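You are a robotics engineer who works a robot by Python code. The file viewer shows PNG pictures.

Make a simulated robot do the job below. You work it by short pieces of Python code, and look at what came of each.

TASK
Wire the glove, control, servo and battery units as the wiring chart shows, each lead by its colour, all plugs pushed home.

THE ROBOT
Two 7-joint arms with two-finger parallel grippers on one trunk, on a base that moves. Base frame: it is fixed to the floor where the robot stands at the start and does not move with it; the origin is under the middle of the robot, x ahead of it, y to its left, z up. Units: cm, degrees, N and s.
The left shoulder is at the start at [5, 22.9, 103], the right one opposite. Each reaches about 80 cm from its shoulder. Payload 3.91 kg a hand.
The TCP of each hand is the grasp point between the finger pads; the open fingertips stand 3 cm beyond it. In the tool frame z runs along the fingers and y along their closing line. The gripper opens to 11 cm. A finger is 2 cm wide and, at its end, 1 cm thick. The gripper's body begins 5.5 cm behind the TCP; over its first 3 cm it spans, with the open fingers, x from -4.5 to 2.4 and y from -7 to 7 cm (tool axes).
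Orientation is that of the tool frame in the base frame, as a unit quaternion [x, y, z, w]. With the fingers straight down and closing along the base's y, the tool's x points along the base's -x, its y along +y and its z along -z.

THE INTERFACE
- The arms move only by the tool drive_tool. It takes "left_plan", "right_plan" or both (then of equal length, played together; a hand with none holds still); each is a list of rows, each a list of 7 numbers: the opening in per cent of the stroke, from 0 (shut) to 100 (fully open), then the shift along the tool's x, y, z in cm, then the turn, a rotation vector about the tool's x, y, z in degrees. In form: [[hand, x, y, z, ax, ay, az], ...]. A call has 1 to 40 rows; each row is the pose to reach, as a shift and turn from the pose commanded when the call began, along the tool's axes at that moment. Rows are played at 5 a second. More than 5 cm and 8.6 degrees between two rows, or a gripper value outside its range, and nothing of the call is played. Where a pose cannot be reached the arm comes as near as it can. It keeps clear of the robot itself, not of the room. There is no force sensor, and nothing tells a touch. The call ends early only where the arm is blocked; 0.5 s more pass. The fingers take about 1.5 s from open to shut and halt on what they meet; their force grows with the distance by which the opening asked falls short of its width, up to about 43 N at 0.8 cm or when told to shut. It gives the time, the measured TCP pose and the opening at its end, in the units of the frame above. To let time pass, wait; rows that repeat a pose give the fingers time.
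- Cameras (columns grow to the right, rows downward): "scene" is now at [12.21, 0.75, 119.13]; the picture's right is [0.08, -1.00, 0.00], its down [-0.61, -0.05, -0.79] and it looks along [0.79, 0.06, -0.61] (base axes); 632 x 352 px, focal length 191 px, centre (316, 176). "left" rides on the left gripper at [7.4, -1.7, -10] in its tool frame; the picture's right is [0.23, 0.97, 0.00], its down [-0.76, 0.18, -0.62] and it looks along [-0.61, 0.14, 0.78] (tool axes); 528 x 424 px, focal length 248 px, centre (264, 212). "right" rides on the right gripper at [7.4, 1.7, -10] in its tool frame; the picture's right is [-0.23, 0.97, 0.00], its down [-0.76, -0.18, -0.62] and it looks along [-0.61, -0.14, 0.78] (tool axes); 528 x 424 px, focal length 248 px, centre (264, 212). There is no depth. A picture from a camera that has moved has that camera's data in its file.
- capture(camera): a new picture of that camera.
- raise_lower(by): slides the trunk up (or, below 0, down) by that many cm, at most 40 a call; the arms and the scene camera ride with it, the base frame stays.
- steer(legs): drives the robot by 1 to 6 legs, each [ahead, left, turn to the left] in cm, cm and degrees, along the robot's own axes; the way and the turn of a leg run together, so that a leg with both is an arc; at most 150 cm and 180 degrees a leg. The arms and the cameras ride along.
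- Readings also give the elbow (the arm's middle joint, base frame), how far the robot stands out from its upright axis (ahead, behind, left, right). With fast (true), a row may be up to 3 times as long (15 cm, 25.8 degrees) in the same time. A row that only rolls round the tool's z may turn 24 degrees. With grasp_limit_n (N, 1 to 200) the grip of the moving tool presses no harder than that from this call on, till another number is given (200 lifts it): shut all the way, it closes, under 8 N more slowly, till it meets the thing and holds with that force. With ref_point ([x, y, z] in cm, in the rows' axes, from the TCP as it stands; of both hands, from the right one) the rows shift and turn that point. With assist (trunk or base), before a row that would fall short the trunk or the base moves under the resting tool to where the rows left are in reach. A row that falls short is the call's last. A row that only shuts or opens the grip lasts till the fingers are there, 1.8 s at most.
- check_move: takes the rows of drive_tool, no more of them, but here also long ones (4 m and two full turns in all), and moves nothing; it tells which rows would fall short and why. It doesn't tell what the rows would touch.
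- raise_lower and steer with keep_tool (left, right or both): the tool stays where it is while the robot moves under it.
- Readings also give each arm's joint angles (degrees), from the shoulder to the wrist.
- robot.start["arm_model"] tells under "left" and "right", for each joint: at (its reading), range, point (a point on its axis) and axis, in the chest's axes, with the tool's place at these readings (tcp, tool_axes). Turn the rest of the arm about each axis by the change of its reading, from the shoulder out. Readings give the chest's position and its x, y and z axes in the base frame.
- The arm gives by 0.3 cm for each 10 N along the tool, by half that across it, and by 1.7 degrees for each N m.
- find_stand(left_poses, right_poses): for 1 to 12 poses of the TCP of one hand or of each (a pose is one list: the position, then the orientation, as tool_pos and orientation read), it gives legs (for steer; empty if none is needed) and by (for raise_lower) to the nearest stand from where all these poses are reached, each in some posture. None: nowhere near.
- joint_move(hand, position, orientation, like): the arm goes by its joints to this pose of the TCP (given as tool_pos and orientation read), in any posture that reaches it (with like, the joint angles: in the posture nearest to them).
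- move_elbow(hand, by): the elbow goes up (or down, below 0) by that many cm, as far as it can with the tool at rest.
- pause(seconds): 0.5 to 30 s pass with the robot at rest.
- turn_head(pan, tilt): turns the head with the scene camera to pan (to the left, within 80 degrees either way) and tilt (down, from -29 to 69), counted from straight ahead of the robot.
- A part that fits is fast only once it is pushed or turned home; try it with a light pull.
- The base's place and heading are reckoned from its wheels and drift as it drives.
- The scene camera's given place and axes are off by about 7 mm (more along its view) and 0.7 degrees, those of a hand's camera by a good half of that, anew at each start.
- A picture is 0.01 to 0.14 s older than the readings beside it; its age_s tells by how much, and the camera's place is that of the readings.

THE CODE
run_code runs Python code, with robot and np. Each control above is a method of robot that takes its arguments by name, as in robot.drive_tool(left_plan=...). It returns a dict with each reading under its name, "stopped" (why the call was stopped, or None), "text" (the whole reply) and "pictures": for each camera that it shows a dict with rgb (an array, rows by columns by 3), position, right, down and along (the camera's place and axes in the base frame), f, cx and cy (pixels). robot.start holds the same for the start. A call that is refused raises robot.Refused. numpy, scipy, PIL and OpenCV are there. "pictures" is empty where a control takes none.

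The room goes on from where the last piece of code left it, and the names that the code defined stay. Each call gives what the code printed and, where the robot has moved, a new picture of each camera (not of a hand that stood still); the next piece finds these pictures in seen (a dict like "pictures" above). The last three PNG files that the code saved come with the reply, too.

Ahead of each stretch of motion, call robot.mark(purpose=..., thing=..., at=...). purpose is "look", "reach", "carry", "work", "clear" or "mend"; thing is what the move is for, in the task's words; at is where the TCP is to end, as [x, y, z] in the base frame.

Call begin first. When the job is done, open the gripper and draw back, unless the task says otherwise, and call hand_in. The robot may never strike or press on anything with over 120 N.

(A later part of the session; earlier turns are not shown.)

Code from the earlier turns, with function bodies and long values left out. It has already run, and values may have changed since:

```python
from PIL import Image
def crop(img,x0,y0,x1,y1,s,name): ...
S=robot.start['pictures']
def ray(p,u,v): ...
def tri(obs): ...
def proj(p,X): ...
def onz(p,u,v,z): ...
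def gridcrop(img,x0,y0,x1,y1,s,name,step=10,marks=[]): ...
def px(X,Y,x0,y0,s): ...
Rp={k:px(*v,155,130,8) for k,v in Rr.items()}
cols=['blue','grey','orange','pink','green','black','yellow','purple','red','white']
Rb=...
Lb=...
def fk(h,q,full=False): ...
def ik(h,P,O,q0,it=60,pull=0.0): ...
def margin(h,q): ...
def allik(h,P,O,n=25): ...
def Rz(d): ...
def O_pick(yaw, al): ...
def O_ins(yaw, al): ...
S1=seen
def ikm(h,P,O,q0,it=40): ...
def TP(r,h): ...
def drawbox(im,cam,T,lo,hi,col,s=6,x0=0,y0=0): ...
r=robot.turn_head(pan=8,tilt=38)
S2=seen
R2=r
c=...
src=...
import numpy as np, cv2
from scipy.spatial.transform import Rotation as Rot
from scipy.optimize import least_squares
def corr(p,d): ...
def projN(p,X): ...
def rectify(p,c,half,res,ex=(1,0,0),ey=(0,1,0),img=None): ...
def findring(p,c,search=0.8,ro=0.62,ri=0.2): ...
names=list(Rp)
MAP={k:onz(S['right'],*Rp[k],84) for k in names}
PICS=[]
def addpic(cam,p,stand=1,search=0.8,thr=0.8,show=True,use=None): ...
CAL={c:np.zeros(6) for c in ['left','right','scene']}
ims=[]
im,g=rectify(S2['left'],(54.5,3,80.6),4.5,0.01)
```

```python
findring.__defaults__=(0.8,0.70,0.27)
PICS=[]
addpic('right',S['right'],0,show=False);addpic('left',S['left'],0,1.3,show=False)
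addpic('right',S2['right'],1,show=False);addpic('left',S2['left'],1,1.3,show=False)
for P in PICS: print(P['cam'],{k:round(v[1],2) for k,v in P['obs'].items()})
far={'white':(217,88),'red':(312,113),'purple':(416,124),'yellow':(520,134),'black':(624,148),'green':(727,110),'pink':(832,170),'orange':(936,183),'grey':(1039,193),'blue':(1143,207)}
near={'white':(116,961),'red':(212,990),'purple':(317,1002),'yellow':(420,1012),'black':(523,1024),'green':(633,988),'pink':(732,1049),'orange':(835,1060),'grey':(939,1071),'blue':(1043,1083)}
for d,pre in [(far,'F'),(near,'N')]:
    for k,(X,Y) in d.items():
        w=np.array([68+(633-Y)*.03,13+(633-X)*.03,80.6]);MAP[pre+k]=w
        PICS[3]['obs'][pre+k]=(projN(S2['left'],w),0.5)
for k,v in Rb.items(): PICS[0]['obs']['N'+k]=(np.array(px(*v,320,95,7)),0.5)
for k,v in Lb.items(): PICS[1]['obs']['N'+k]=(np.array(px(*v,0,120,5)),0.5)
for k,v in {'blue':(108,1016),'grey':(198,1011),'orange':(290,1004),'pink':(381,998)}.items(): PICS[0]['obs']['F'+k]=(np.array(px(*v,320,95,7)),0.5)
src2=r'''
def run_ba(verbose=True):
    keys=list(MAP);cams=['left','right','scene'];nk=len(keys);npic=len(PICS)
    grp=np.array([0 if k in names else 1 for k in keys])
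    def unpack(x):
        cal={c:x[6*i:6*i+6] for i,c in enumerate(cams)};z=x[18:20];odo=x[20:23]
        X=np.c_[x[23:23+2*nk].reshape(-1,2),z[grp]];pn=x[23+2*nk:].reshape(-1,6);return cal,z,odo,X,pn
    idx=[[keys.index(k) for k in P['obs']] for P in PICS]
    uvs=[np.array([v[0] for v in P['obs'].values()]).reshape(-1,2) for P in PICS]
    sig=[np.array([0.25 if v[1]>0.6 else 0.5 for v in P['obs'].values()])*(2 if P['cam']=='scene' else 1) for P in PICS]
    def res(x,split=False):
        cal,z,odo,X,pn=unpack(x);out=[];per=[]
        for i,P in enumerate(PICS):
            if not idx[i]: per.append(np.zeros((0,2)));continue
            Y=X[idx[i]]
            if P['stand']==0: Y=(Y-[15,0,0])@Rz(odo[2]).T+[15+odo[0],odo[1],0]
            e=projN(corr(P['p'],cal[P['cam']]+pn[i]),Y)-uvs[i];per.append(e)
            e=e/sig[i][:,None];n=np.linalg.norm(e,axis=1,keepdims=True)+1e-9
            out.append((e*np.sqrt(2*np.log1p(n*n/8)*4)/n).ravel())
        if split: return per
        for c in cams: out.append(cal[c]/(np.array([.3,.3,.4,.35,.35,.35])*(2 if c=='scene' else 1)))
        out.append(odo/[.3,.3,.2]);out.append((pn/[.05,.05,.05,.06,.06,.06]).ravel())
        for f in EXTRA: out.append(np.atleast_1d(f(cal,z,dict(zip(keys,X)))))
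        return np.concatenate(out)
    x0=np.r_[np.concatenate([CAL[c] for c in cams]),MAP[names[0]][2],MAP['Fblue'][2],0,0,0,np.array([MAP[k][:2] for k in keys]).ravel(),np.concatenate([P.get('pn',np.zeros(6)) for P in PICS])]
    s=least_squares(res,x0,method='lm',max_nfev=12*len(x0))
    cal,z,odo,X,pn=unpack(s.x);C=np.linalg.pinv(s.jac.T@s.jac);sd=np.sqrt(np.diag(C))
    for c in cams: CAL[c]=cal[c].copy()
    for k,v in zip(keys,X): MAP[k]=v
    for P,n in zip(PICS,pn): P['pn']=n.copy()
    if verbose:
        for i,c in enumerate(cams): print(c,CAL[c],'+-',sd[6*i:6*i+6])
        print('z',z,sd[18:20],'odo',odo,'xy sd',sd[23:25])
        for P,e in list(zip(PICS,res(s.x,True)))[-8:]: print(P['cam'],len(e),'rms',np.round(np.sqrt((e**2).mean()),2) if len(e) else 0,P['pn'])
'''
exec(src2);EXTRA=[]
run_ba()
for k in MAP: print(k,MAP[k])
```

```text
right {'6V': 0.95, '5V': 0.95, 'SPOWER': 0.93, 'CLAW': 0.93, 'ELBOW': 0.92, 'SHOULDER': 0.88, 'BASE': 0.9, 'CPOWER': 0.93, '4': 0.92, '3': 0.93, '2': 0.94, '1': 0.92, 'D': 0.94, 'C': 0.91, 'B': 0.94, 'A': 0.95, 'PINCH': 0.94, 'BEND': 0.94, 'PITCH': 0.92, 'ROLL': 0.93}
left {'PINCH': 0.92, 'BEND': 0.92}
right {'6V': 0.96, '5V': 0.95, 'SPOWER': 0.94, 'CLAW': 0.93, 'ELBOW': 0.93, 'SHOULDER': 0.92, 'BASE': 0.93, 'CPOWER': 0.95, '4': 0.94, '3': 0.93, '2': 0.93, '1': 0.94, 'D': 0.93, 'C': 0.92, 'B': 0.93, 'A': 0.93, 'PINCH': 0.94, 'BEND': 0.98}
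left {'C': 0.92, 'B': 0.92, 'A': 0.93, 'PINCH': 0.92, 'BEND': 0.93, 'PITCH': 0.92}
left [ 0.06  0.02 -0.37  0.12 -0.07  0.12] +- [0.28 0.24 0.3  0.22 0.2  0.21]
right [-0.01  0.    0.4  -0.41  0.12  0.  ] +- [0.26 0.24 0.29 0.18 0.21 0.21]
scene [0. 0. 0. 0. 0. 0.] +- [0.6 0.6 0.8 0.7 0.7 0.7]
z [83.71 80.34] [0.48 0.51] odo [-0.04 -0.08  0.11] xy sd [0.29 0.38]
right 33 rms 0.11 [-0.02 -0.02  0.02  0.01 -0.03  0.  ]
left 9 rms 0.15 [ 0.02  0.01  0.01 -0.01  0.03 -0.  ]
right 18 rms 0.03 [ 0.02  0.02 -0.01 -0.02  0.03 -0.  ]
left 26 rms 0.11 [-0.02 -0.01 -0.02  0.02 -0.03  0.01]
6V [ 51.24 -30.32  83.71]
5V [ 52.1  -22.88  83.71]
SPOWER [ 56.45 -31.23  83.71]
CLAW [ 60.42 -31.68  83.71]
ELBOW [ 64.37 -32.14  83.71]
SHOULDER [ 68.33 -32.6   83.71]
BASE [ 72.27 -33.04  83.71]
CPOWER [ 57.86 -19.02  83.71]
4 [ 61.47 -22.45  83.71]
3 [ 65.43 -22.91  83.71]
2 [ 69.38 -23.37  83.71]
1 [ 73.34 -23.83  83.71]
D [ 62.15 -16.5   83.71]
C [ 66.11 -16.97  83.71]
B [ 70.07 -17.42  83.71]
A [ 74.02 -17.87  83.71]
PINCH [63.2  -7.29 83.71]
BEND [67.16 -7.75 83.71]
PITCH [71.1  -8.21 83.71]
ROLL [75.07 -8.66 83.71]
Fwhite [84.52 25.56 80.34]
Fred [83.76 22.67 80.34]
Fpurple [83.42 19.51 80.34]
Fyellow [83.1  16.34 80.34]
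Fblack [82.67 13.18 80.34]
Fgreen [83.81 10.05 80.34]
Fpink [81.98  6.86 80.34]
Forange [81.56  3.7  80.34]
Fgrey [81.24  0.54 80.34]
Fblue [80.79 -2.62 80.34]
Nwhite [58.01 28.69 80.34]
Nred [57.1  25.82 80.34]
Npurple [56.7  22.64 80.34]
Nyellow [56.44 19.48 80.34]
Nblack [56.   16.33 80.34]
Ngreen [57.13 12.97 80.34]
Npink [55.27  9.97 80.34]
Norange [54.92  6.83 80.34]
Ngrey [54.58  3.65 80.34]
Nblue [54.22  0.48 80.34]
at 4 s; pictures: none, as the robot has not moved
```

```python
src3=r'''
from scipy.spatial.transform import Slerp
from scipy.ndimage import gaussian_filter1d
def dense(h,wps,blend=0.25):
    # wps: list of (P,O,opening cm); corner-rounded dense path, param in "row units"
    pts=[(CMD[h][0],CMD[h][1],OPEN[h])]+[(np.array(w[0],float),w[1],w[2]) for w in wps]
    L=[max(np.linalg.norm(b[0]-a[0])/4.2,np.degrees(Rot.from_matrix(a[1].T@b[1]).magnitude())/7.6,abs(a[2]-b[2])/1.6,1e-3) for a,b in zip(pts,pts[1:])]
    s=np.r_[0,np.cumsum(L)];t=np.linspace(0,s[-1],600)
    P=np.stack([np.interp(t,s,[p[0][i] for p in pts]) for i in range(3)],1)
    Q=Slerp(s,Rot.from_matrix([p[1] for p in pts]))(np.clip(t,0,s[-1])).as_quat()
    for i in range(1,len(Q)):
        if Q[i]@Q[i-1]<0:Q[i]*=-1
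    g=np.interp(t,s,[p[2] for p in pts])
    if len(wps)>1 and blend>0:
        sg=min(blend*min(L),1.5)/(t[1]-t[0]);n=min(int(4*sg)+1,598)
        def sm(A):
            B=np.vstack([2*A[0]-A[n:0:-1],A,2*A[-1]-A[-2:-n-2:-1]]);return gaussian_filter1d(B,max(sg,0.1),axis=0)[n:-n]
        P=sm(P);Q=sm(Q)
    return s[-1],P,Q/np.linalg.norm(Q,axis=1,keepdims=True),g
def ease(n):
    w=np.minimum(1,np.minimum(np.arange(1,n+1),np.arange(n,0,-1))/2.5);return np.cumsum(w)/w.sum(),w.sum()
def plan(left=None,right=None,n=None,blend=0.25):
    D={h:dense(h,w,blend) for h,w in (('left',left),('right',right)) if w}
    need=max(d[0] for d in D.values());m=1
    while ease(m)[1]<need:m+=1
    m=max(m,n or 1);u=ease(m)[0];out={}
    for h,(L,P,Q,g) in D.items():
        x=np.linspace(0,1,len(P));f=lambda A:np.stack([np.interp(u,x,A[:,i]) for i in range(A.shape[1])],1)
        out[h]=list(zip(f(P),Rot.from_quat(f(Q)).as_matrix(),np.interp(u,x,g)))
    return out
def torows(h,ps):
    P0,O0=CMD[h]
    return [[float(np.clip(g/11*100,0,100))]+(O0.T@(P-P0)).tolist()+np.degrees(Rot.from_matrix(O0.T@O).as_rotvec()).tolist() for P,O,g in ps]
def check(pl):
    for h,ps in pl.items(): print(h,len(ps),robot.check_move(**{h+'_plan':torows(h,ps[:40])})['text'])
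def play(pl,quiet=False,**kw):
    global LAST
    n=len(next(iter(pl.values())));k=int(np.ceil(n/40));step=int(np.ceil(n/k))
    for a in range(0,n,step):
        r=robot.drive_tool(**{h+'_plan':torows(h,ps[a:a+step]) for h,ps in pl.items()},**kw);LAST=r
        if r['stopped']:
            print('STOPPED',r['text'])
            for h in pl: CMD[h]=TP(r,h)
            raise RuntimeError('stopped')
        for h,ps in pl.items():
            P,O,g=ps[a:a+step][-1];CMD[h]=(P,O);OPEN[h]=g
    for h in pl:
        P,O=TP(r,h);e=(P-CMD[h][0],np.degrees(Rot.from_matrix(O@CMD[h][1].T).as_rotvec()))
        LOG.append((h,CMD[h],(P,O),r[h+'_joint angles']))
        if not quiet: print(h,'at',P,'err',e[0],e[1],'open',r[h+'_opening'],'q',r[h+'_joint angles'])
    return r
def go(left=None,right=None,n=None,blend=0.25,quiet=False,**kw): return play(plan(left,right,n,blend),quiet,**kw)
def cap(c): return robot.capture(camera=c)['pictures'][c]
'''
exec(src3);LOG=[]
Od=Rz(-9.93)@np.diag([-1.,1,-1])
CMD={'left':(np.array([57.97,15.61,106.02]),Od),'right':(np.array([52.34,-21.37,114.94]),Od)};OPEN={'left':11,'right':11}
def leadyaw(c):
    d=MAP['F'+c]-MAP['N'+c];return np.degrees(np.arctan2(d[1],d[0]))
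print({c:round(leadyaw(c),2) for c in cols})
CORN=np.array([0.9,0,3.0])
def pickpose(c,up=0,back=0,al=45,clear=0.08):
    y=leadyaw(c);O=O_pick(y,al);d=Rz(y)[:,0]
    corner=MAP['F'+c]-d*(0.45+back)+[0,0,-0.55+clear+up]
    return corner-O@CORN,O
Pp,Op=pickpose('blue',up=4,back=2)
pl=plan(left=[(Pp,Op,2.3)],right=[((58,-17,103),O_ins(70,45),3.5)]);check(pl);print(Pp)
gridcrop(S2['left']['rgb'],140,130,190,190,14,'a.png',step=5);gridcrop(S2['left']['rgb'],325,170,385,225,14,'b.png',step=5)
a=np.hstack([S2['right']['rgb'][120:215,155:200],S2['right']['rgb'][120:215,355:400]]);gridcrop(a,0,0,90,95,11,'c.png',step=5)
```

```text
{'blue': np.float64(-6.67), 'grey': np.float64(-6.65), 'orange': np.float64(-6.69), 'pink': np.float64(-6.63), 'green': np.float64(-6.26), 'black': np.float64(-6.73), 'yellow': np.float64(-6.72), 'purple': np.float64(-6.68), 'red': np.float64(-6.75), 'white': np.float64(-6.75)}
left 16 every row is in reach
right 16 every row is in reach
[76.88 -2.17 86.63]
at 4 s; pictures: scene, a.png, b.png, c.png
```

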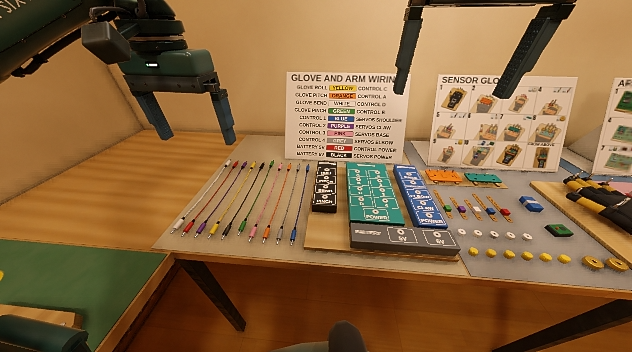

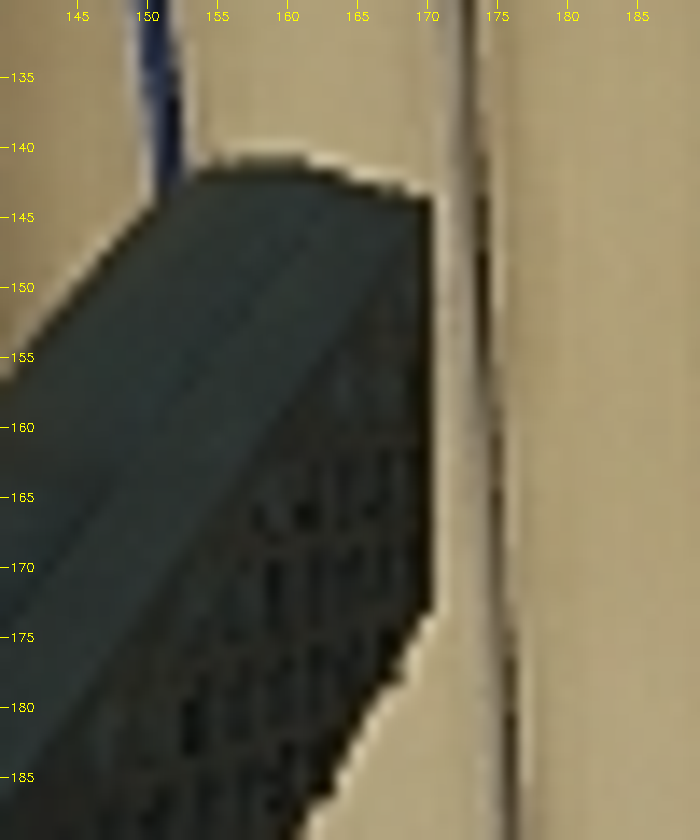

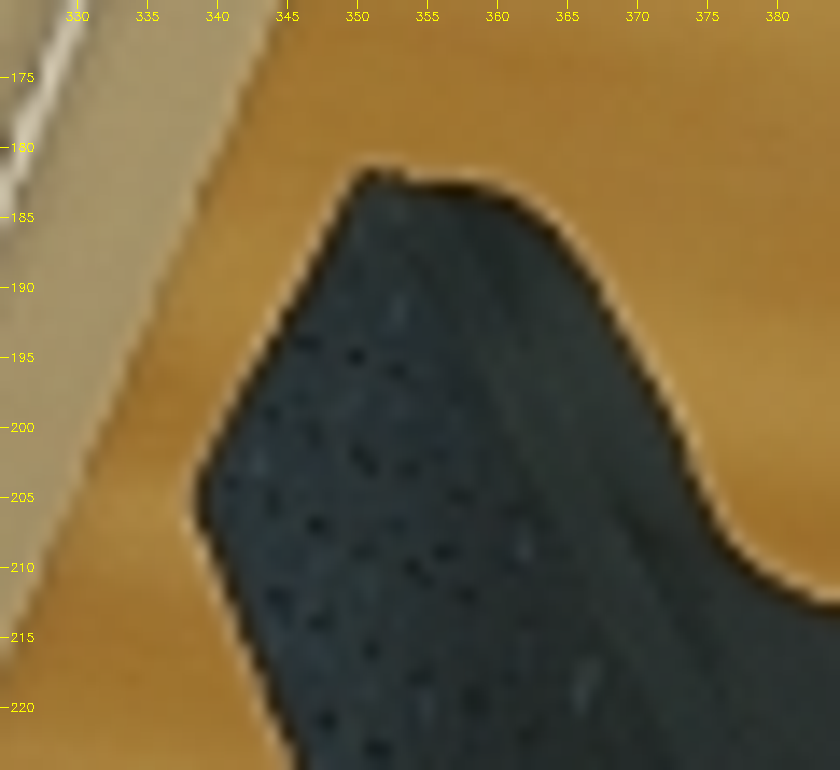

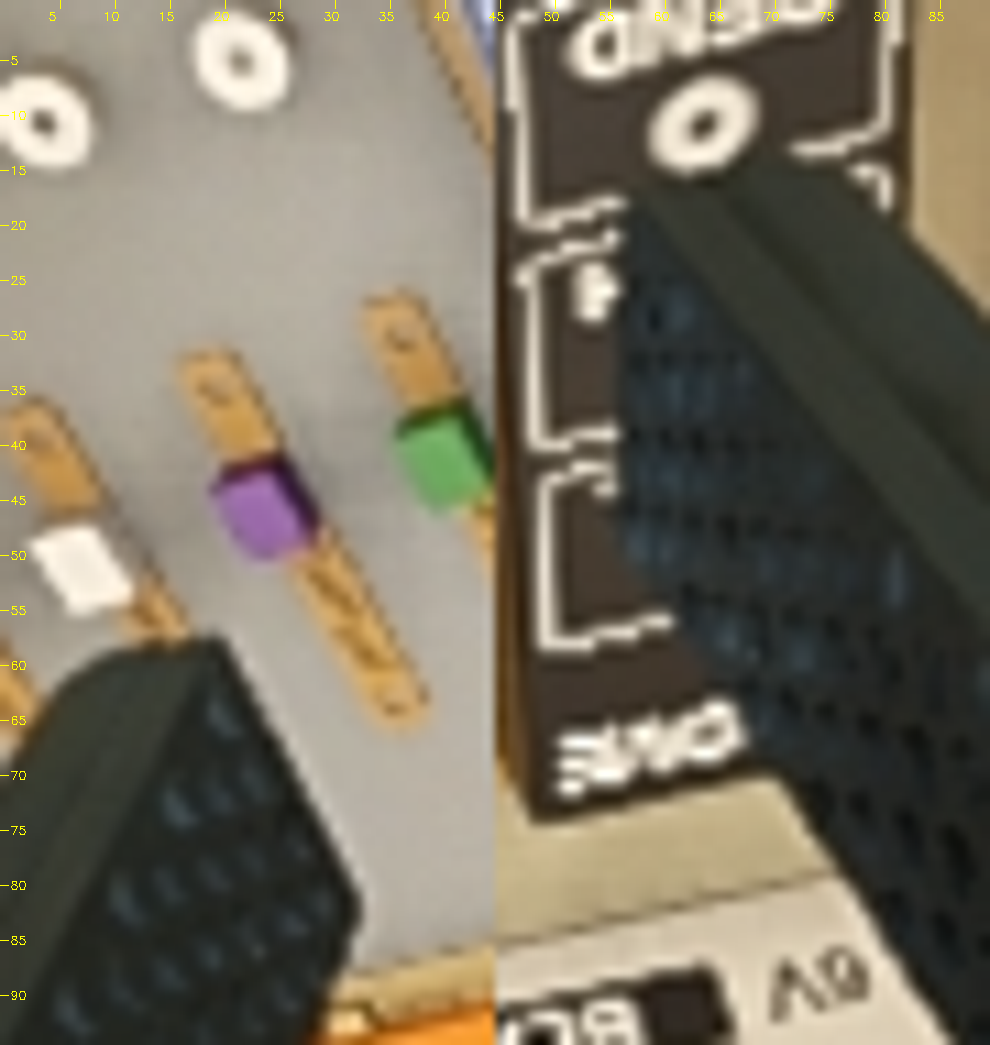

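```python
robot.mark(purpose='reach',thing='blue lead',at=Pp.tolist())
r=play(pl)
```

```text
left at [76.99 -2.17 86.61] err [ 0.11 -0.   -0.02] [-0.07 -0.01 -0.07] open 2.34 q [94.5, 29.7, -101.4, 94.6, -131.9, 67.4, -99.2]
right at [ 57.92 -17.05 103.03] err [-0.08 -0.05  0.03] [ 0.17 -0.01 -0.26] open 3.47 q [124.1, 45.6, -108.5, 106.2, -44.4, 49.5, -30.9]
at 8 s; pictures: scene, right, left
```

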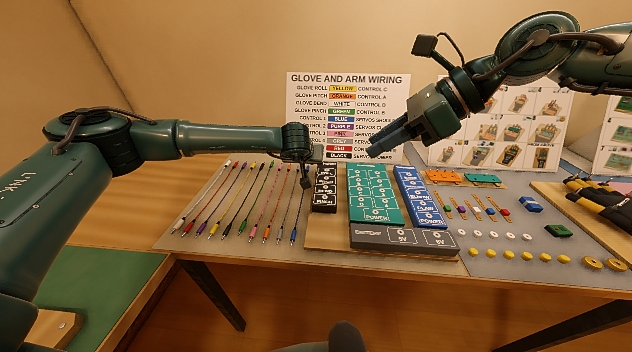

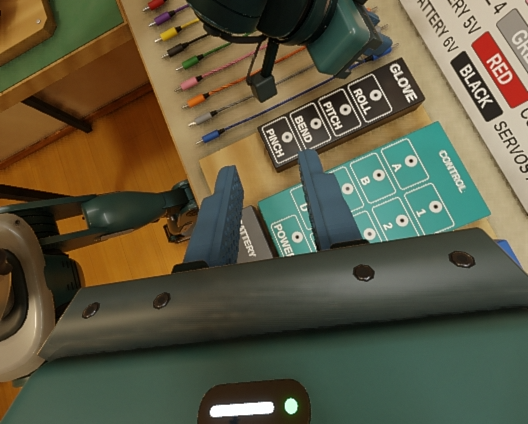

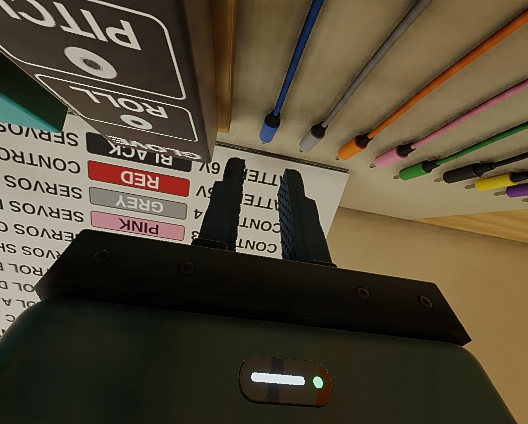

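```python
src4=r'''
from scipy.optimize import minimize
from scipy.ndimage import map_coordinates
def plug_curves(cam,c,a):
    a=np.array(a,float)/np.linalg.norm(a);c=np.array(c,float);v=cam['position']-c;sa=v@a;w=v-sa*a;D=np.linalg.norm(w);w=w/D;u=np.cross(a,w)
    out=[]
    def pt(s,r,ph): return c+np.outer(s,a)+(r*np.cos(ph))[:,None]*w+(r*np.sin(ph))[:,None]*u
    ph0=np.arccos(min(0.99,0.55/D))
    for sg in (1,-1):
        s=np.linspace(-1.3,1.3,13);out.append(('side',pt(s,0.55,np.full(13,sg*ph0))))
    for s0 in (1.3,-1.3):
        facing=(sa-s0)*s0>0
        ph=np.linspace(-ph0,ph0,13) if not facing else np.linspace(-1.25*ph0,1.25*ph0,13)
        out.append(('front' if s0>0 else 'back',pt(np.full(13,s0),0.55,ph)))
    for sg in (1,-1):
        s=np.linspace(-2.2,-1.35,5);out.append(('boot',pt(s,np.linspace(0.31,0.42,5),np.full(5,sg*ph0))))
        s=np.linspace(1.3,2.65,5);out.append(('pin',pt(s,0.2,np.full(5,sg*ph0))))
    out.append(('tip',pt(np.full(13,2.7),0.15,np.linspace(0,2*np.pi,13))))
    out.append(('bootend',pt(np.full(13,-2.2),0.31,np.linspace(0,2*np.pi,13))))
    return [(k,projN(cam,X)) for k,X in out]
def plug_score(cam,img,c,a,parts):
    tot=0;n=0
    for k,uv in plug_curves(cam,c,a):
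        if k not in parts: continue
        t=np.gradient(uv,axis=0);t/=np.linalg.norm(t,axis=1,keepdims=True)+1e-9;nn=np.c_[t[:,1],-t[:,0]]*0.9
        p1=uv+nn;p2=uv-nn
        d=np.stack([map_coordinates(img[...,i],[p1[:,1],p1[:,0]],order=3,prefilter=False,mode='nearest')-map_coordinates(img[...,i],[p2[:,1],p2[:,0]],order=3,prefilter=False,mode='nearest') for i in range(3)],1)
        tot+=parts[k]*np.tanh(np.linalg.norm(d,axis=1)/60).sum();n+=parts[k]*len(uv)
    return tot/n
def feat(p):
    l=cv2.cvtColor(p['rgb'].astype(np.float32)/255,cv2.COLOR_RGB2Lab);return l*np.array([1.6,2.5,2.5],np.float32)
def fit_plug(cams,make,x0,scale,parts={'side':1,'front':1,'back':1,'boot':0.5},tries=6):
    imgs=[feat(c) for c in cams];scale=np.array(scale,float);x0=np.array(x0,float)
    f=lambda y:-sum(plug_score(c,i,*make(x0+y*scale),parts) for c,i in zip(cams,imgs))/len(cams)
    rg=np.random.default_rng(1);n=len(x0);cand=[np.zeros(n)]+[rg.uniform(-1,1,n) for _ in range(25*tries)]
    cand=sorted(cand,key=f)[:max(2,tries//2)]
    best=min((minimize(f,y,method='Nelder-Mead',options=dict(xatol=0.01,fatol=1e-4,initial_simplex=np.vstack([y,y+0.2*np.eye(n)]),maxfev=250)) for y in cand),key=lambda s:s.fun)
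    return x0+best.x*scale,-best.fun
def show(cam,center,half,s,plugs=(),pts=(),rings=(),gamma=1.0,segs=()):
    u,v=np.round(center).astype(int);hw,hh=(half,half) if np.isscalar(half) else half;x0,y0=u-hw,v-hh
    big=cv2.copyMakeBorder(cam['rgb'],300,300,300,300,cv2.BORDER_CONSTANT)[y0+300:y0+300+2*hh,x0+300:x0+300+2*hw]
    im=cv2.resize(big,None,fx=s,fy=s,interpolation=cv2.INTER_CUBIC)
    if gamma!=1: im=(255*(im/255.)**gamma).astype(np.uint8)
    T=lambda uv:np.round(((np.array(uv)-[x0,y0])+0.5)*s).astype(np.int32)
    for c,a in plugs:
        for k,uv in plug_curves(cam,c,a): cv2.polylines(im,[T(uv)],False,(0,255,255) if k!='tip' else (255,0,255),1)
    for X in pts: cv2.drawMarker(im,tuple(map(int,T(projN(cam,X)))),(255,0,255),cv2.MARKER_CROSS,11,1)
    ph=np.linspace(0,2*np.pi,40)
    for X in rings:
        for r in (0.7,0.27): cv2.polylines(im,[T(projN(cam,np.array(X)+r*np.c_[np.cos(ph),np.sin(ph),0*ph]))],False,(255,0,0),1)
    for X in segs: cv2.polylines(im,[T(projN(cam,np.array(X)))],False,(0,255,0),1)
    for x in range((x0//10+1)*10,x0+2*hw,10):
        X=int((x-x0+0.5)*s);cv2.line(im,(X,0),(X,6),(255,255,0),1);cv2.putText(im,str(x),(X-12,17),0,0.35,(255,255,0),1)
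    for y in range((y0//10+1)*10,y0+2*hh,10):
        Y=int((y-y0+0.5)*s);cv2.line(im,(0,Y),(6,Y),(255,255,0),1);cv2.putText(im,str(y),(8,Y+4),0,0.35,(255,255,0),1)
    return im
def save(name,*ims):
    H=max(i.shape[0] for i in ims);Image.fromarray(np.hstack([np.pad(i,((0,H-i.shape[0]),(0,4),(0,0))) for i in ims])).save(name)
def C(name,p=None): return corr(p if p is not None else cap(name),CAL[name])
'''
exec(src4)
S3=seen
addpic('right',S3['right']);PL=addpic('left',S3['left'],search=1.2,thr=0.75)
cam=C('left',S3['left']);plugs=[]
for c in ['blue','grey','orange','pink','green','black','yellow']:
    a=Rz(leadyaw(c))[:,0];c0=MAP['F'+c]
    x,s=fit_plug([cam],lambda x:(c0+x[0]*cam['right']+x[1]*cam['down'],a),[0,0],[0.5,0.5])
    cc=c0+x[0]*cam['right']+x[1]*cam['down'];plugs.append((cc,a));print(c,x,round(s,2))
save('a.png',show(cam,(385,150),(140,55),5,plugs))
```

```text
right {'CPOWER': (0.92, [0.02, -0.09]), '3': (0.9, [0.08, -0.09]), '2': (0.94, [0.09, -0.07]), '1': (0.94, [0.11, -0.06]), 'C': (0.95, [0.06, -0.05]), 'B': (0.93, [0.07, -0.05]), 'A': (0.94, [0.1, -0.05]), 'PINCH': (0.95, [0.04, 0.01]), 'BEND': (0.95, [0.05, 0.0]), 'PITCH': (0.95, [0.1, 0.0]), 'ROLL': (0.95, [0.11, 0.01])}
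left {'PITCH': (0.97, [0.75, -0.3]), 'ROLL': (0.94, [0.95, -0.32])}
blue [0.05 0.2 ] 0.7
grey [0.05 0.18] 0.44
orange [0.05 0.19] 0.67
pink [0.04 0.19] 0.54
green [0.02 0.18] 0.67
black [0.01 0.21] 0.63
yellow [0.09 0.22] 0.65
at 8 s; pictures: a.png
```

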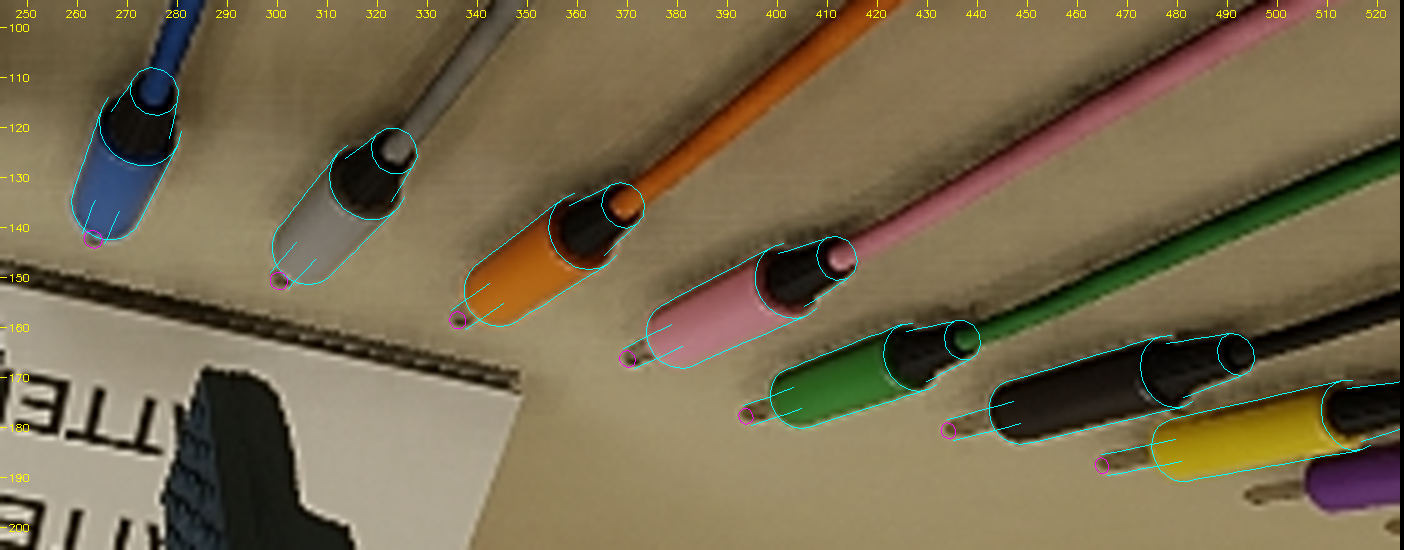

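```python
for c,(cc,a) in zip(['blue','grey','orange','pink','green','black','yellow'],plugs): PL['obs']['F'+c]=(projN(cam,cc),0.9)
def camR(p): return np.c_[p['right'],p['down'],p['along']]
for h in ['left','right']:
    for SS,PO in [(S,TP(robot.start,h)),(S2,TP(R2,h)),(S3,TP(LAST,h)),(S3,CMD[h])]:
        print(h,PO[1].T@(SS[h]['position']-PO[0]),np.round((PO[1].T@camR(SS[h]))[:,2],4),np.round((PO[1].T@camR(SS[h]))[:,0],4))
def mount(h):
    sg=1 if h=='left' else -1
    al=np.array([-0.6076,sg*0.1411,0.7817]);al/=np.linalg.norm(al);ri=np.cross([0,0,-1.],al)*1;ri/=np.linalg.norm(ri)
    if ri[1]<0: ri=-ri
    return dict(position=np.array([7.39,-sg*1.715,-10.]),right=ri,down=np.cross(al,ri),along=al,f=248.3,cx=264.,cy=212.)
MOUNT={h:mount(h) for h in ['left','right']}
print(MOUNT['left'])
FT={'left':[((1,-5.51),(170.4,143.6)),((-1,-5.51),(170.4,173.0)),((1,5.51),(350.2,181.4)),((-1,5.51),(338.0,205.2))],
    'right':[((1,-5.505),(174.3,177.2)),((-1,-5.505),(187.6,202.2)),((1,5.505),(366.3,136.9)),((-1,5.505),(365.9,167.8))]}
def ftres(h,cal,w,zt=3.0): 
    c=corr(MOUNT[h],cal);return np.concatenate([projN(c,[sx*w,y,zt])-uv for (sx,y),uv in FT[h]])
for h in FT:
    s=least_squares(lambda x:np.r_[ftres(h,x[:6],x[6])/0.4,x[:6]/[.3,.3,.4,.35,.35,.35]],np.r_[np.zeros(6),0.9]);print(h,s.x,ftres(h,s.x[:6],s.x[6]))
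run_ba()
```

```text
left [ 7.32 -1.64 -9.97] [-0.61  0.14  0.78] [0.23 0.97 0.  ]
left [  7.33  -1.53 -10.01] [-0.61  0.14  0.78] [0.23 0.97 0.  ]
left [  7.43  -1.7  -10.09] [-0.61  0.14  0.78] [0.23 0.97 0.  ]
left [  7.37  -1.67 -10.  ] [-0.61  0.14  0.78] [0.23 0.97 0.  ]
right [  7.39   1.63 -10.19] [-0.61 -0.14  0.78] [-0.23  0.97  0.  ]
right [ 7.36  1.73 -9.85] [-0.61 -0.14  0.78] [-0.23  0.97  0.  ]
right [  7.43   1.71 -10.11] [-0.61 -0.14  0.78] [-0.23  0.97  0.  ]
right [  7.37   1.66 -10.21] [-0.61 -0.14  0.78] [-0.23  0.97 -0.  ]
{'position': array([  7.39,  -1.72, -10.  ]), 'right': array([0.23, 0.97, 0.  ]), 'down': array([-0.76,  0.18, -0.62]), 'along': array([-0.61,  0.14,  0.78]), 'f': 248.3, 'cx': 264.0, 'cy': 212.0}
left [ 0.13 -0.01 -0.53  0.04  0.07  0.05  0.96] [-0.06  0.08  0.02 -0.1   0.16 -0.03 -0.11  0.04]
right [-0.23  0.11  0.4  -0.06 -0.12 -0.15  0.94] [ 0.1   0.06 -0.07  0.04  0.18 -0.08 -0.25  0.  ]
left [-0.16 -0.08 -0.64 -0.07 -0.11  0.01] +- [0.13 0.15 0.11 0.16 0.1  0.14]
right [-0.09  0.09  0.31 -0.47  0.1  -0.11] +- [0.11 0.13 0.14 0.14 0.15 0.15]
scene [0. 0. 0. 0. 0. 0.] +- [0.6 0.6 0.8 0.7 0.7 0.7]
z [84.09 80.53] [0.16 0.18] odo [-0.04 -0.01  0.02] xy sd [0.1 0.1]
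right 33 rms 0.13 [-0.03 -0.01  0.03 -0.   -0.05 -0.  ]
left 9 rms 0.2 [ 0.03 -0.    0.02 -0.    0.04 -0.01]
right 18 rms 0.05 [ 0.03  0.03 -0.03 -0.03  0.06 -0.02]
left 26 rms 0.23 [ 0.    0.    0.    0.04  0.   -0.03]
right 11 rms 0.07 [ 0.   -0.01  0.01  0.02 -0.    0.02]
left 9 rms 0.06 [-0.04 -0.   -0.03 -0.04 -0.05  0.03]
at 8 s; pictures: none, as the robot has not moved
```

```python
EXTRA=[lambda cal,z,X:ftres('left',cal['left'],0.95)/0.4,lambda cal,z,X:ftres('right',cal['right'],0.95)/0.4]
run_ba()
for h in FT: print(h,ftres(h,CAL[h],0.95))
cl3=corr(MOUNT['left'],CAL['left']);cl3['rgb']=S3['left']['rgb'];cr3=corr(MOUNT['right'],CAL['right']);cr3['rgb']=S3['right']['rgb']
def fingers(g): return [[(0.95,s*g/2,0),(0.95,s*g/2,3),(-0.95,s*g/2,3),(-0.95,s*g/2,0)] for s in(1,-1)]
save('a.png',show(cl3,(265,190),(50,40),7,segs=fingers(2.34),gamma=0.6),show(cr3,(270,180),(50,40),7,segs=fingers(3.47)))
cam=C('left',S3['left']);save('b.png',show(cam,(120,80),(110,80),5,rings=[MAP['PITCH'],MAP['ROLL']]))
```

```text
left [ 0.22 -0.   -0.56  0.05 -0.22 -0.02] +- [0.03 0.04 0.03 0.12 0.08 0.07]
right [-0.4   0.    0.37 -0.49  0.49 -0.03] +- [0.03 0.03 0.03 0.09 0.09 0.08]
scene [0. 0. 0. 0. 0. 0.] +- [0.6 0.6 0.8 0.7 0.7 0.7]
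z [83.95 80.39] [0.05 0.06] odo [-0.01 -0.1   0.03] xy sd [0.06 0.06]
right 33 rms 0.15 [-0.01  0.    0.01 -0.03 -0.06 -0.03]
left 9 rms 0.18 [ 0.02 -0.    0.   -0.    0.02  0.  ]
right 18 rms 0.06 [ 0.09  0.03 -0.05 -0.03  0.11  0.03]
left 26 rms 0.24 [-0.    0.   -0.03  0.05  0.01 -0.04]
right 11 rms 0.09 [ 0.04 -0.06  0.01  0.05  0.02 -0.  ]
left 9 rms 0.07 [-0.1  -0.08 -0.07 -0.01 -0.08  0.03]
left [ 0.17  0.45  0.31 -0.3  -0.07  0.23 -0.09 -0.08]
right [-0.02 -0.06 -0.11  0.05  0.17  0.   -0.54  0.08]
at 8 s; pictures: a.png, b.png
```

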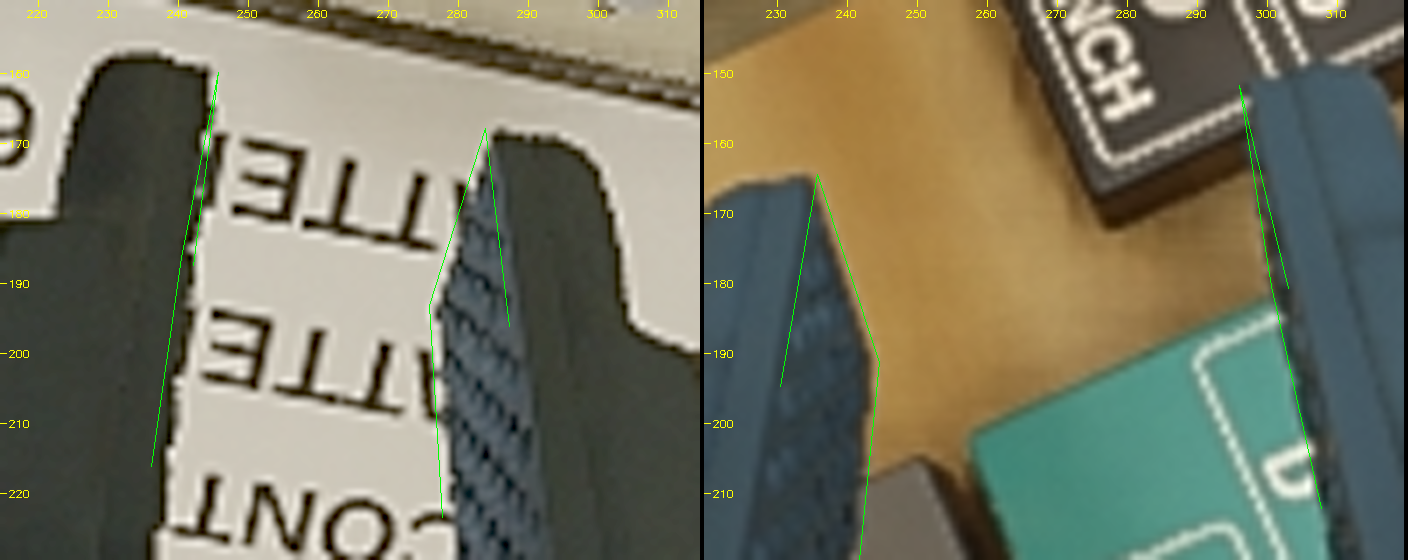

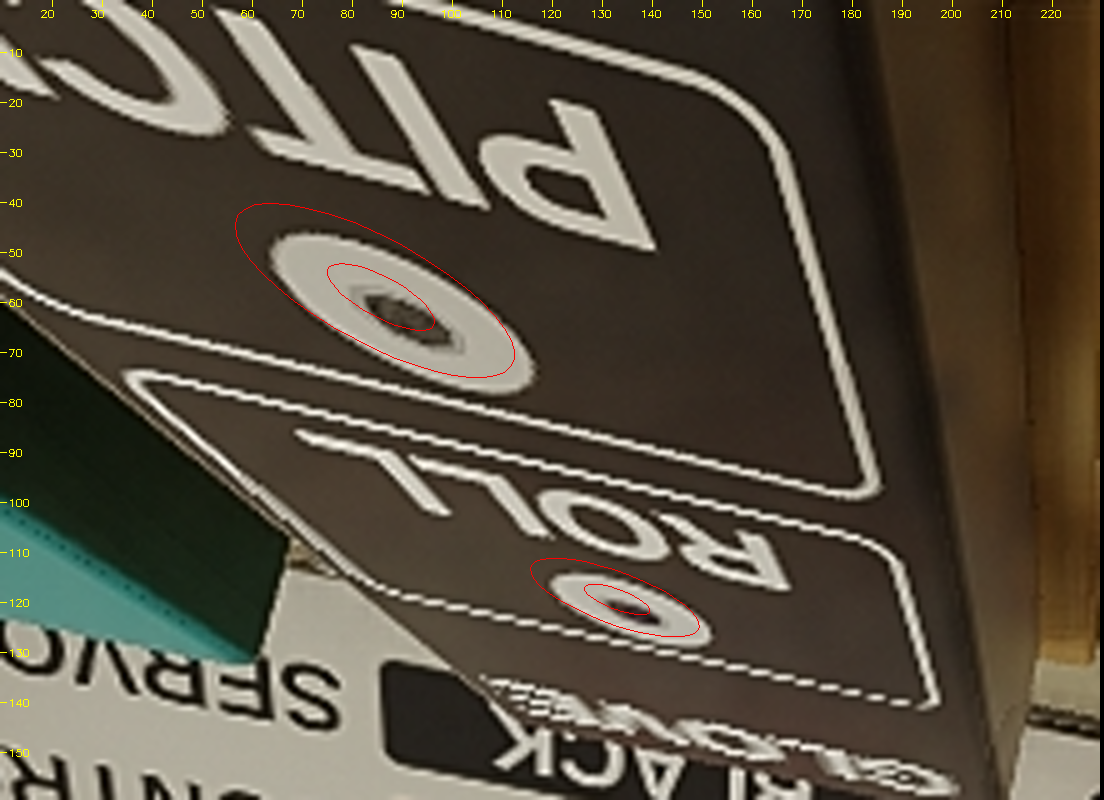

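```python
cr=C('right',S3['right']);clw=C('left',S3['left'])
def boxsegs(T,lo,hi):
    import itertools
    c=[np.array(a) for a in itertools.product(*zip(lo,hi))]
    return [[T(c[i]),T(c[j])] for i in range(8) for j in range(i) if (c[i]!=c[j]).sum()==1]
lo,hi=(-1.3,-1.3,-2.0),(1.3,1.3,0)
save('a.png',show(cr,(300,85),(90,75),6,segs=boxsegs(lambda p:clw['position']+camR(clw)@p,lo,hi),gamma=0.6))
c0=C('left',S['left'])
save('b.png',show(S['scene'],(80,45),(60,45),8,segs=boxsegs(lambda p:c0['position']+camR(c0)@p,lo,hi),gamma=0.6))
yawB=np.degrees(np.arctan2(*(MAP['BASE']-MAP['SPOWER'])[1::-1]));EX,EY=Rz(yawB)[:,0],Rz(yawB)[:,1];print(yawB)
for uv in [(258,127),(415,58),(425,92)]: print((onz(cr,*uv,83.95)-MAP['ROLL'])@Rz(yawB))
print('blue',(MAP['Fblue']-MAP['ROLL'])@Rz(yawB))
for al in (45,50,55):
    P,O=pickpose('blue',al=al);m=corr(MOUNT['left'],CAL['left'])
    X=np.array([s[0] for s in boxsegs(lambda p:P+O@(m['position']+camR(m)@p),lo,hi)]+[P+O@np.array([2.4,-5.5,-5.5])]);X=(X-MAP['ROLL'])@Rz(yawB)
    print(al,'cam min y,z',X[:-1,1].min(),X[:-1,2].min(),'rail',X[-1])
```

```text
-6.292235607588565
[-14.89   2.9   -0.  ]
[ 6.04  2.02 -0.  ]
[ 5.09 -2.44 -0.  ]
blue [ 5.03  6.61 -3.56]
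45 cam min y,z 3.58469079788993 -0.8700042867226614 rail [-2.51  1.14  0.92]
50 cam min y,z 3.5833162011458763 0.3992234155724077 rail [-2.05  1.14  1.52]
55 cam min y,z 3.581543299053272 1.6347766328438098 rail [-1.54  1.13  2.08]
at 8 s; pictures: a.png, b.png
```

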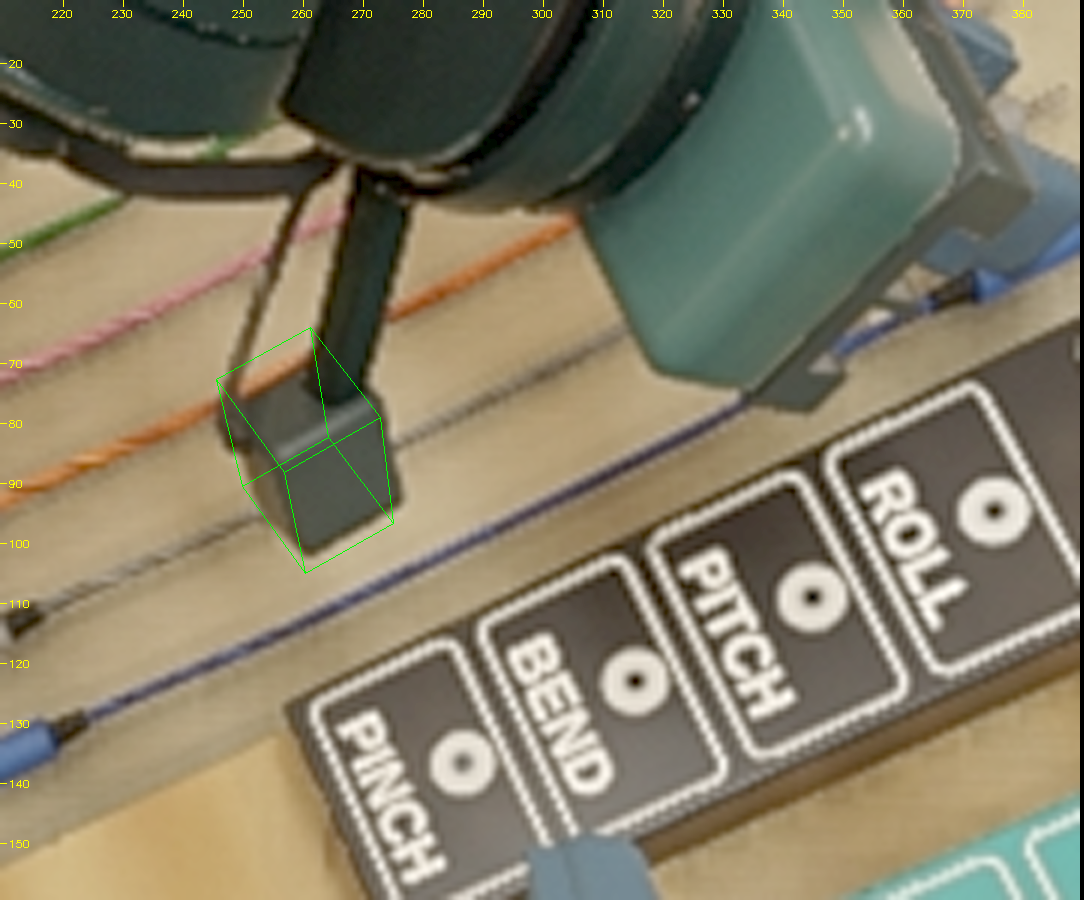

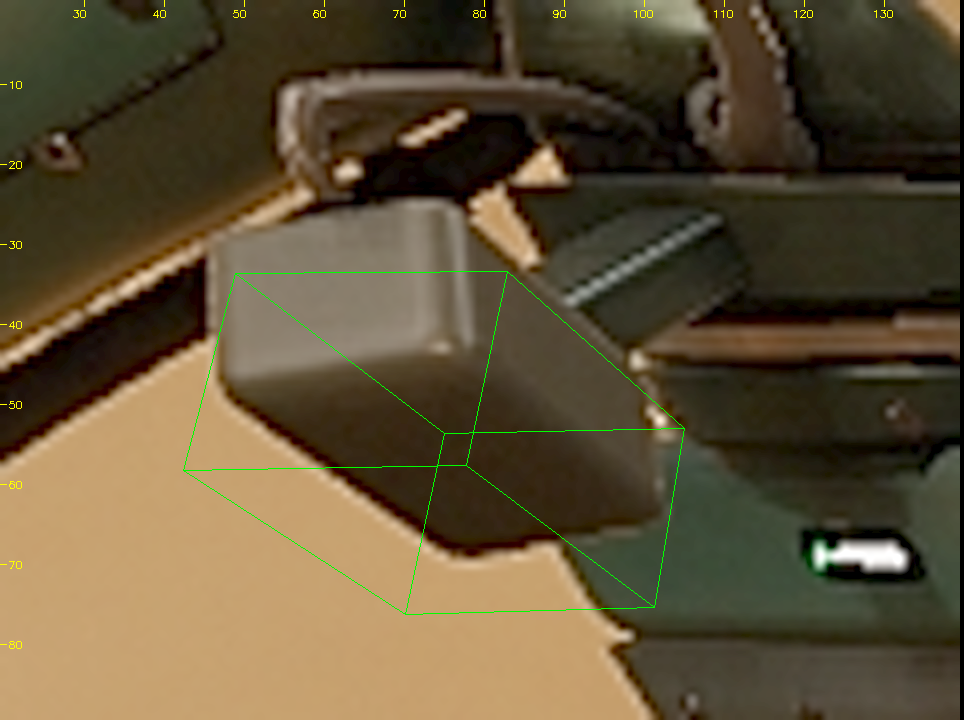

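```python
P,O=pickpose('blue',clear=0.12)
robot.mark(purpose='reach',thing='blue lead',at=P.tolist())
r=go(left=[(P,O,2.2)],n=6)
p=cap('left');cam=C('left',p)
print('cam vs cmd',CMD['left'][1].T@(p['position']-CMD['left'][0]))
plugs=[];PL=dict(cam='left',p=p,stand=1,obs={})
for c in ['blue','grey','orange','pink','green','black']:
    a=Rz(leadyaw(c))[:,0];c0=MAP['F'+c]
    x,s=fit_plug([cam],lambda x:(c0+x[0]*cam['right']+x[1]*cam['down'],a),[0,0],[0.3,0.3])
    cc=c0+x[0]*cam['right']+x[1]*cam['down'];plugs.append((cc,a));print(c,x,round(s,2))
save('a.png',show(cam,(370,185),(150,55),5,plugs,gamma=0.7))
```

```text
left at [78.77 -2.36 82.8 ] err [-0.06  0.01  0.08] [-0.07 -0.01 -0.22] open 2.25 q [90.4, 27.5, -103.0, 88.6, -135.2, 62.8, -99.1]
cam vs cmd [  7.36  -1.73 -10.04]
blue [0.06 0.04] 0.64
grey [0.03 0.02] 0.36
orange [0.01 0.04] 0.69
pink [0.02 0.04] 0.6
green [0.02 0.02] 0.66
black [-0.01  0.02] 0.69
at 10 s; pictures: scene, left, a.png
```

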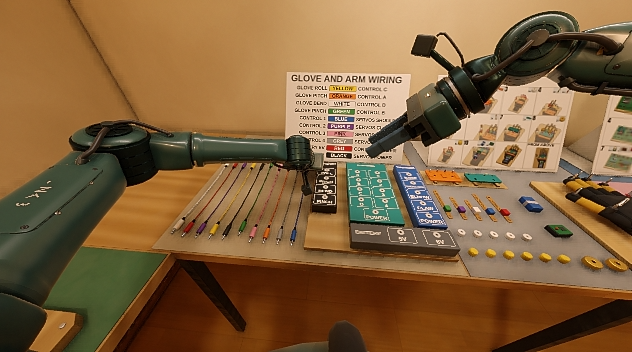

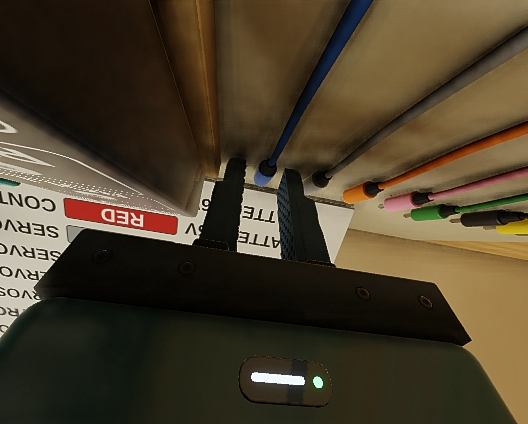

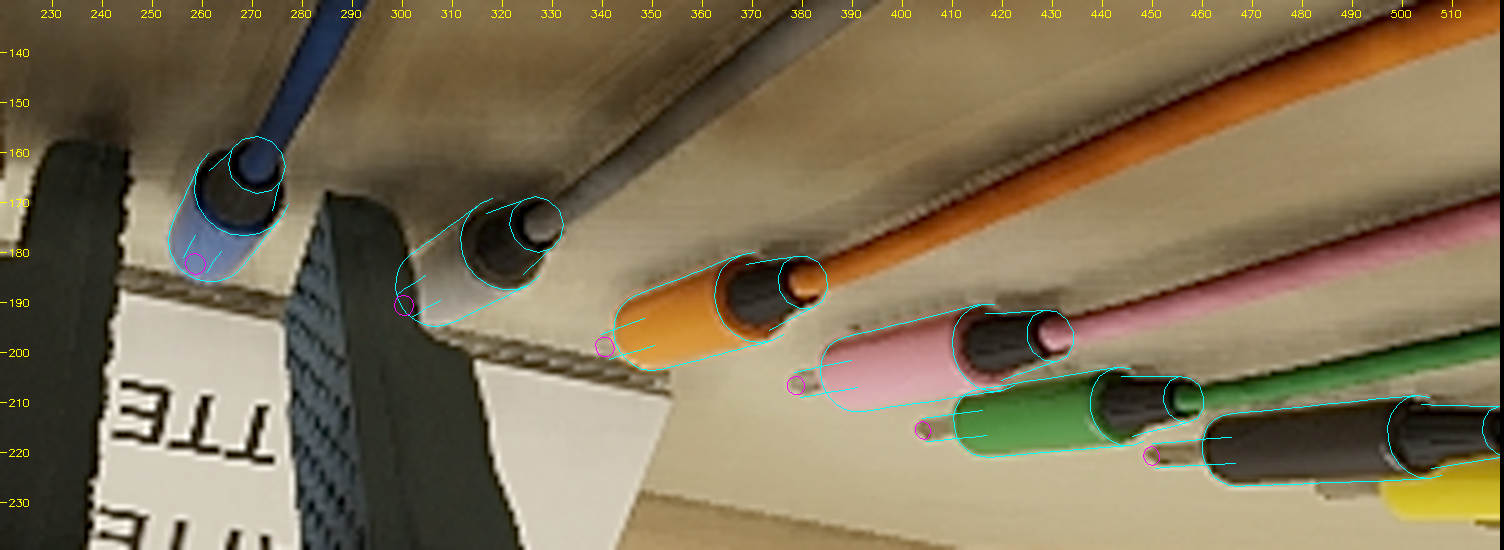

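```python
for c,(cc,a) in zip(['blue','grey','orange','pink','green','black'],plugs):
    if c!='grey': PL['obs']['F'+c]=(projN(cam,cc),0.9)
PICS.append(PL)
def grip(**g):
    r=robot.drive_tool(**{h+'_plan':[[v/11*100,0,0,0,0,0,0]] for h,v in g.items()})
    for h,v in g.items(): OPEN[h]=v;print(h,'open',r[h+'_opening'],r['stopped'])
    return r
def toolcam(h,p=None):
    c=corr(MOUNT[h],CAL[h]);c['rgb']=(p or cap(h))['rgb'];return c
def axis(al): a=np.radians(al);return np.array([-np.sin(a),0,np.cos(a)])
def perp(al): a=np.radians(al);return np.array([np.cos(a),0,np.sin(a)])
r=grip(left=0)
P,O=CMD['left'];c0=O.T@(MAP['Fblue']-P);print('expected',c0)
tc=toolcam('left')
x,s=fit_plug([tc],lambda x:(c0+x[0]*perp(45)+[0,x[1],0],axis(45+x[2])),[0,0,0],[0.15,0.1,3]);print(x,s)
save('a.png',show(tc,(265,175),35,12,[(c0+x[0]*perp(45)+[0,x[1],0],axis(45+x[2]))],gamma=0.6))
```

```text
left open 0.96 None
expected [0.28 0.   3.01]
[ 0.07  0.07 -2.67] 0.2588099539279938
at 11 s; pictures: scene, left, a.png
```

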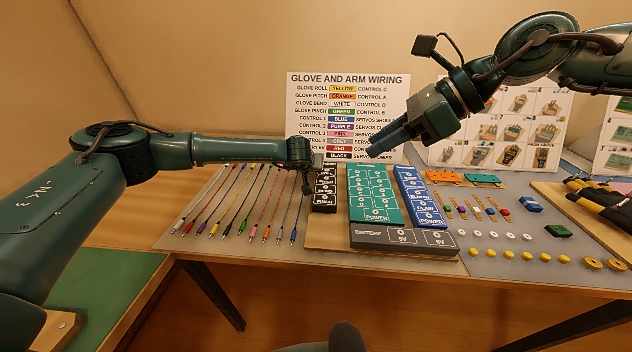

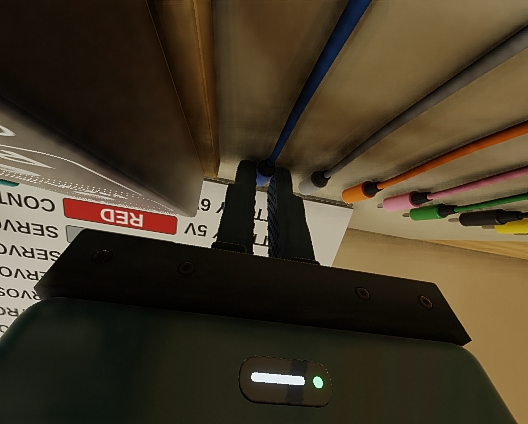

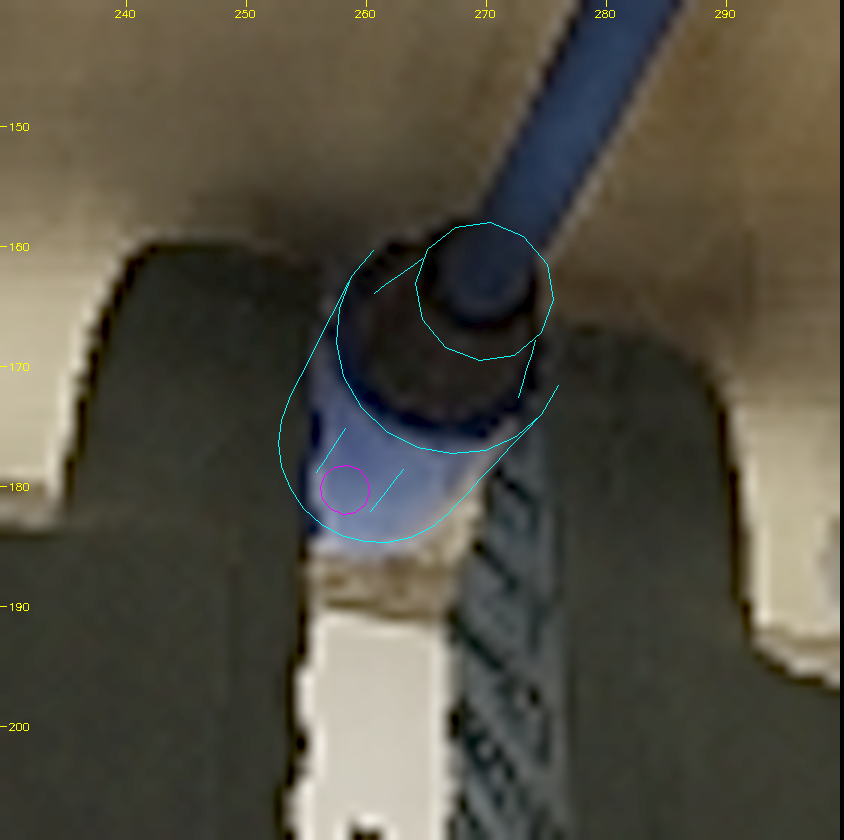

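```python
INH={'left':(np.array([0.31,0,3.04]),45.)}
def at(h,c,O): return np.array(c,float)-O@INH[h][0]
def mid(O1,O2,t): return Slerp([0,1],Rot.from_matrix([O1,O2]))(t).as_matrix()
P,O=CMD['left'];OL=O_ins(-85,45);Om=mid(O,OL,0.6)
wl=[(P+[-1.5,0.6,5],O,0),(at('left',(61,3,99),Om),Om,0),(at('left',(57,3,111),OL),OL,0)]
pl=plan(left=wl,n=24,blend=0.5);check(pl)
for P_,O_,g in pl['left'][:12:2]: print(P_+O_@INH['left'][0],P_+O_@MOUNT['left']['position'])
robot.mark(purpose='carry',thing='blue lead',at=wl[-1][0].tolist())
r=play(pl)
```

```text
left 24 every row is in reach
[80.35 -2.43 81.59] [66.03 -2.54 85.82]
[78.27 -1.68 85.81] [64.15 -2.26 90.66]
[75.37 -0.79 88.07] [62.05 -2.43 94.63]
[72.42  0.05 90.18] [60.26 -2.37 98.52]
[69.48  0.85 92.35] [ 58.78  -1.99 102.37]
[66.55  1.61 94.56] [ 57.53  -1.25 106.12]
left at [ 56.85   5.25 113.05] err [ 0.06 -0.11  0.12] [-0.18 -0.09 -0.32] open 0.96 q [108.1, 58.5, -66.8, 107.3, -53.8, 79.4, -15.0]
at 16 s; pictures: scene, left
```

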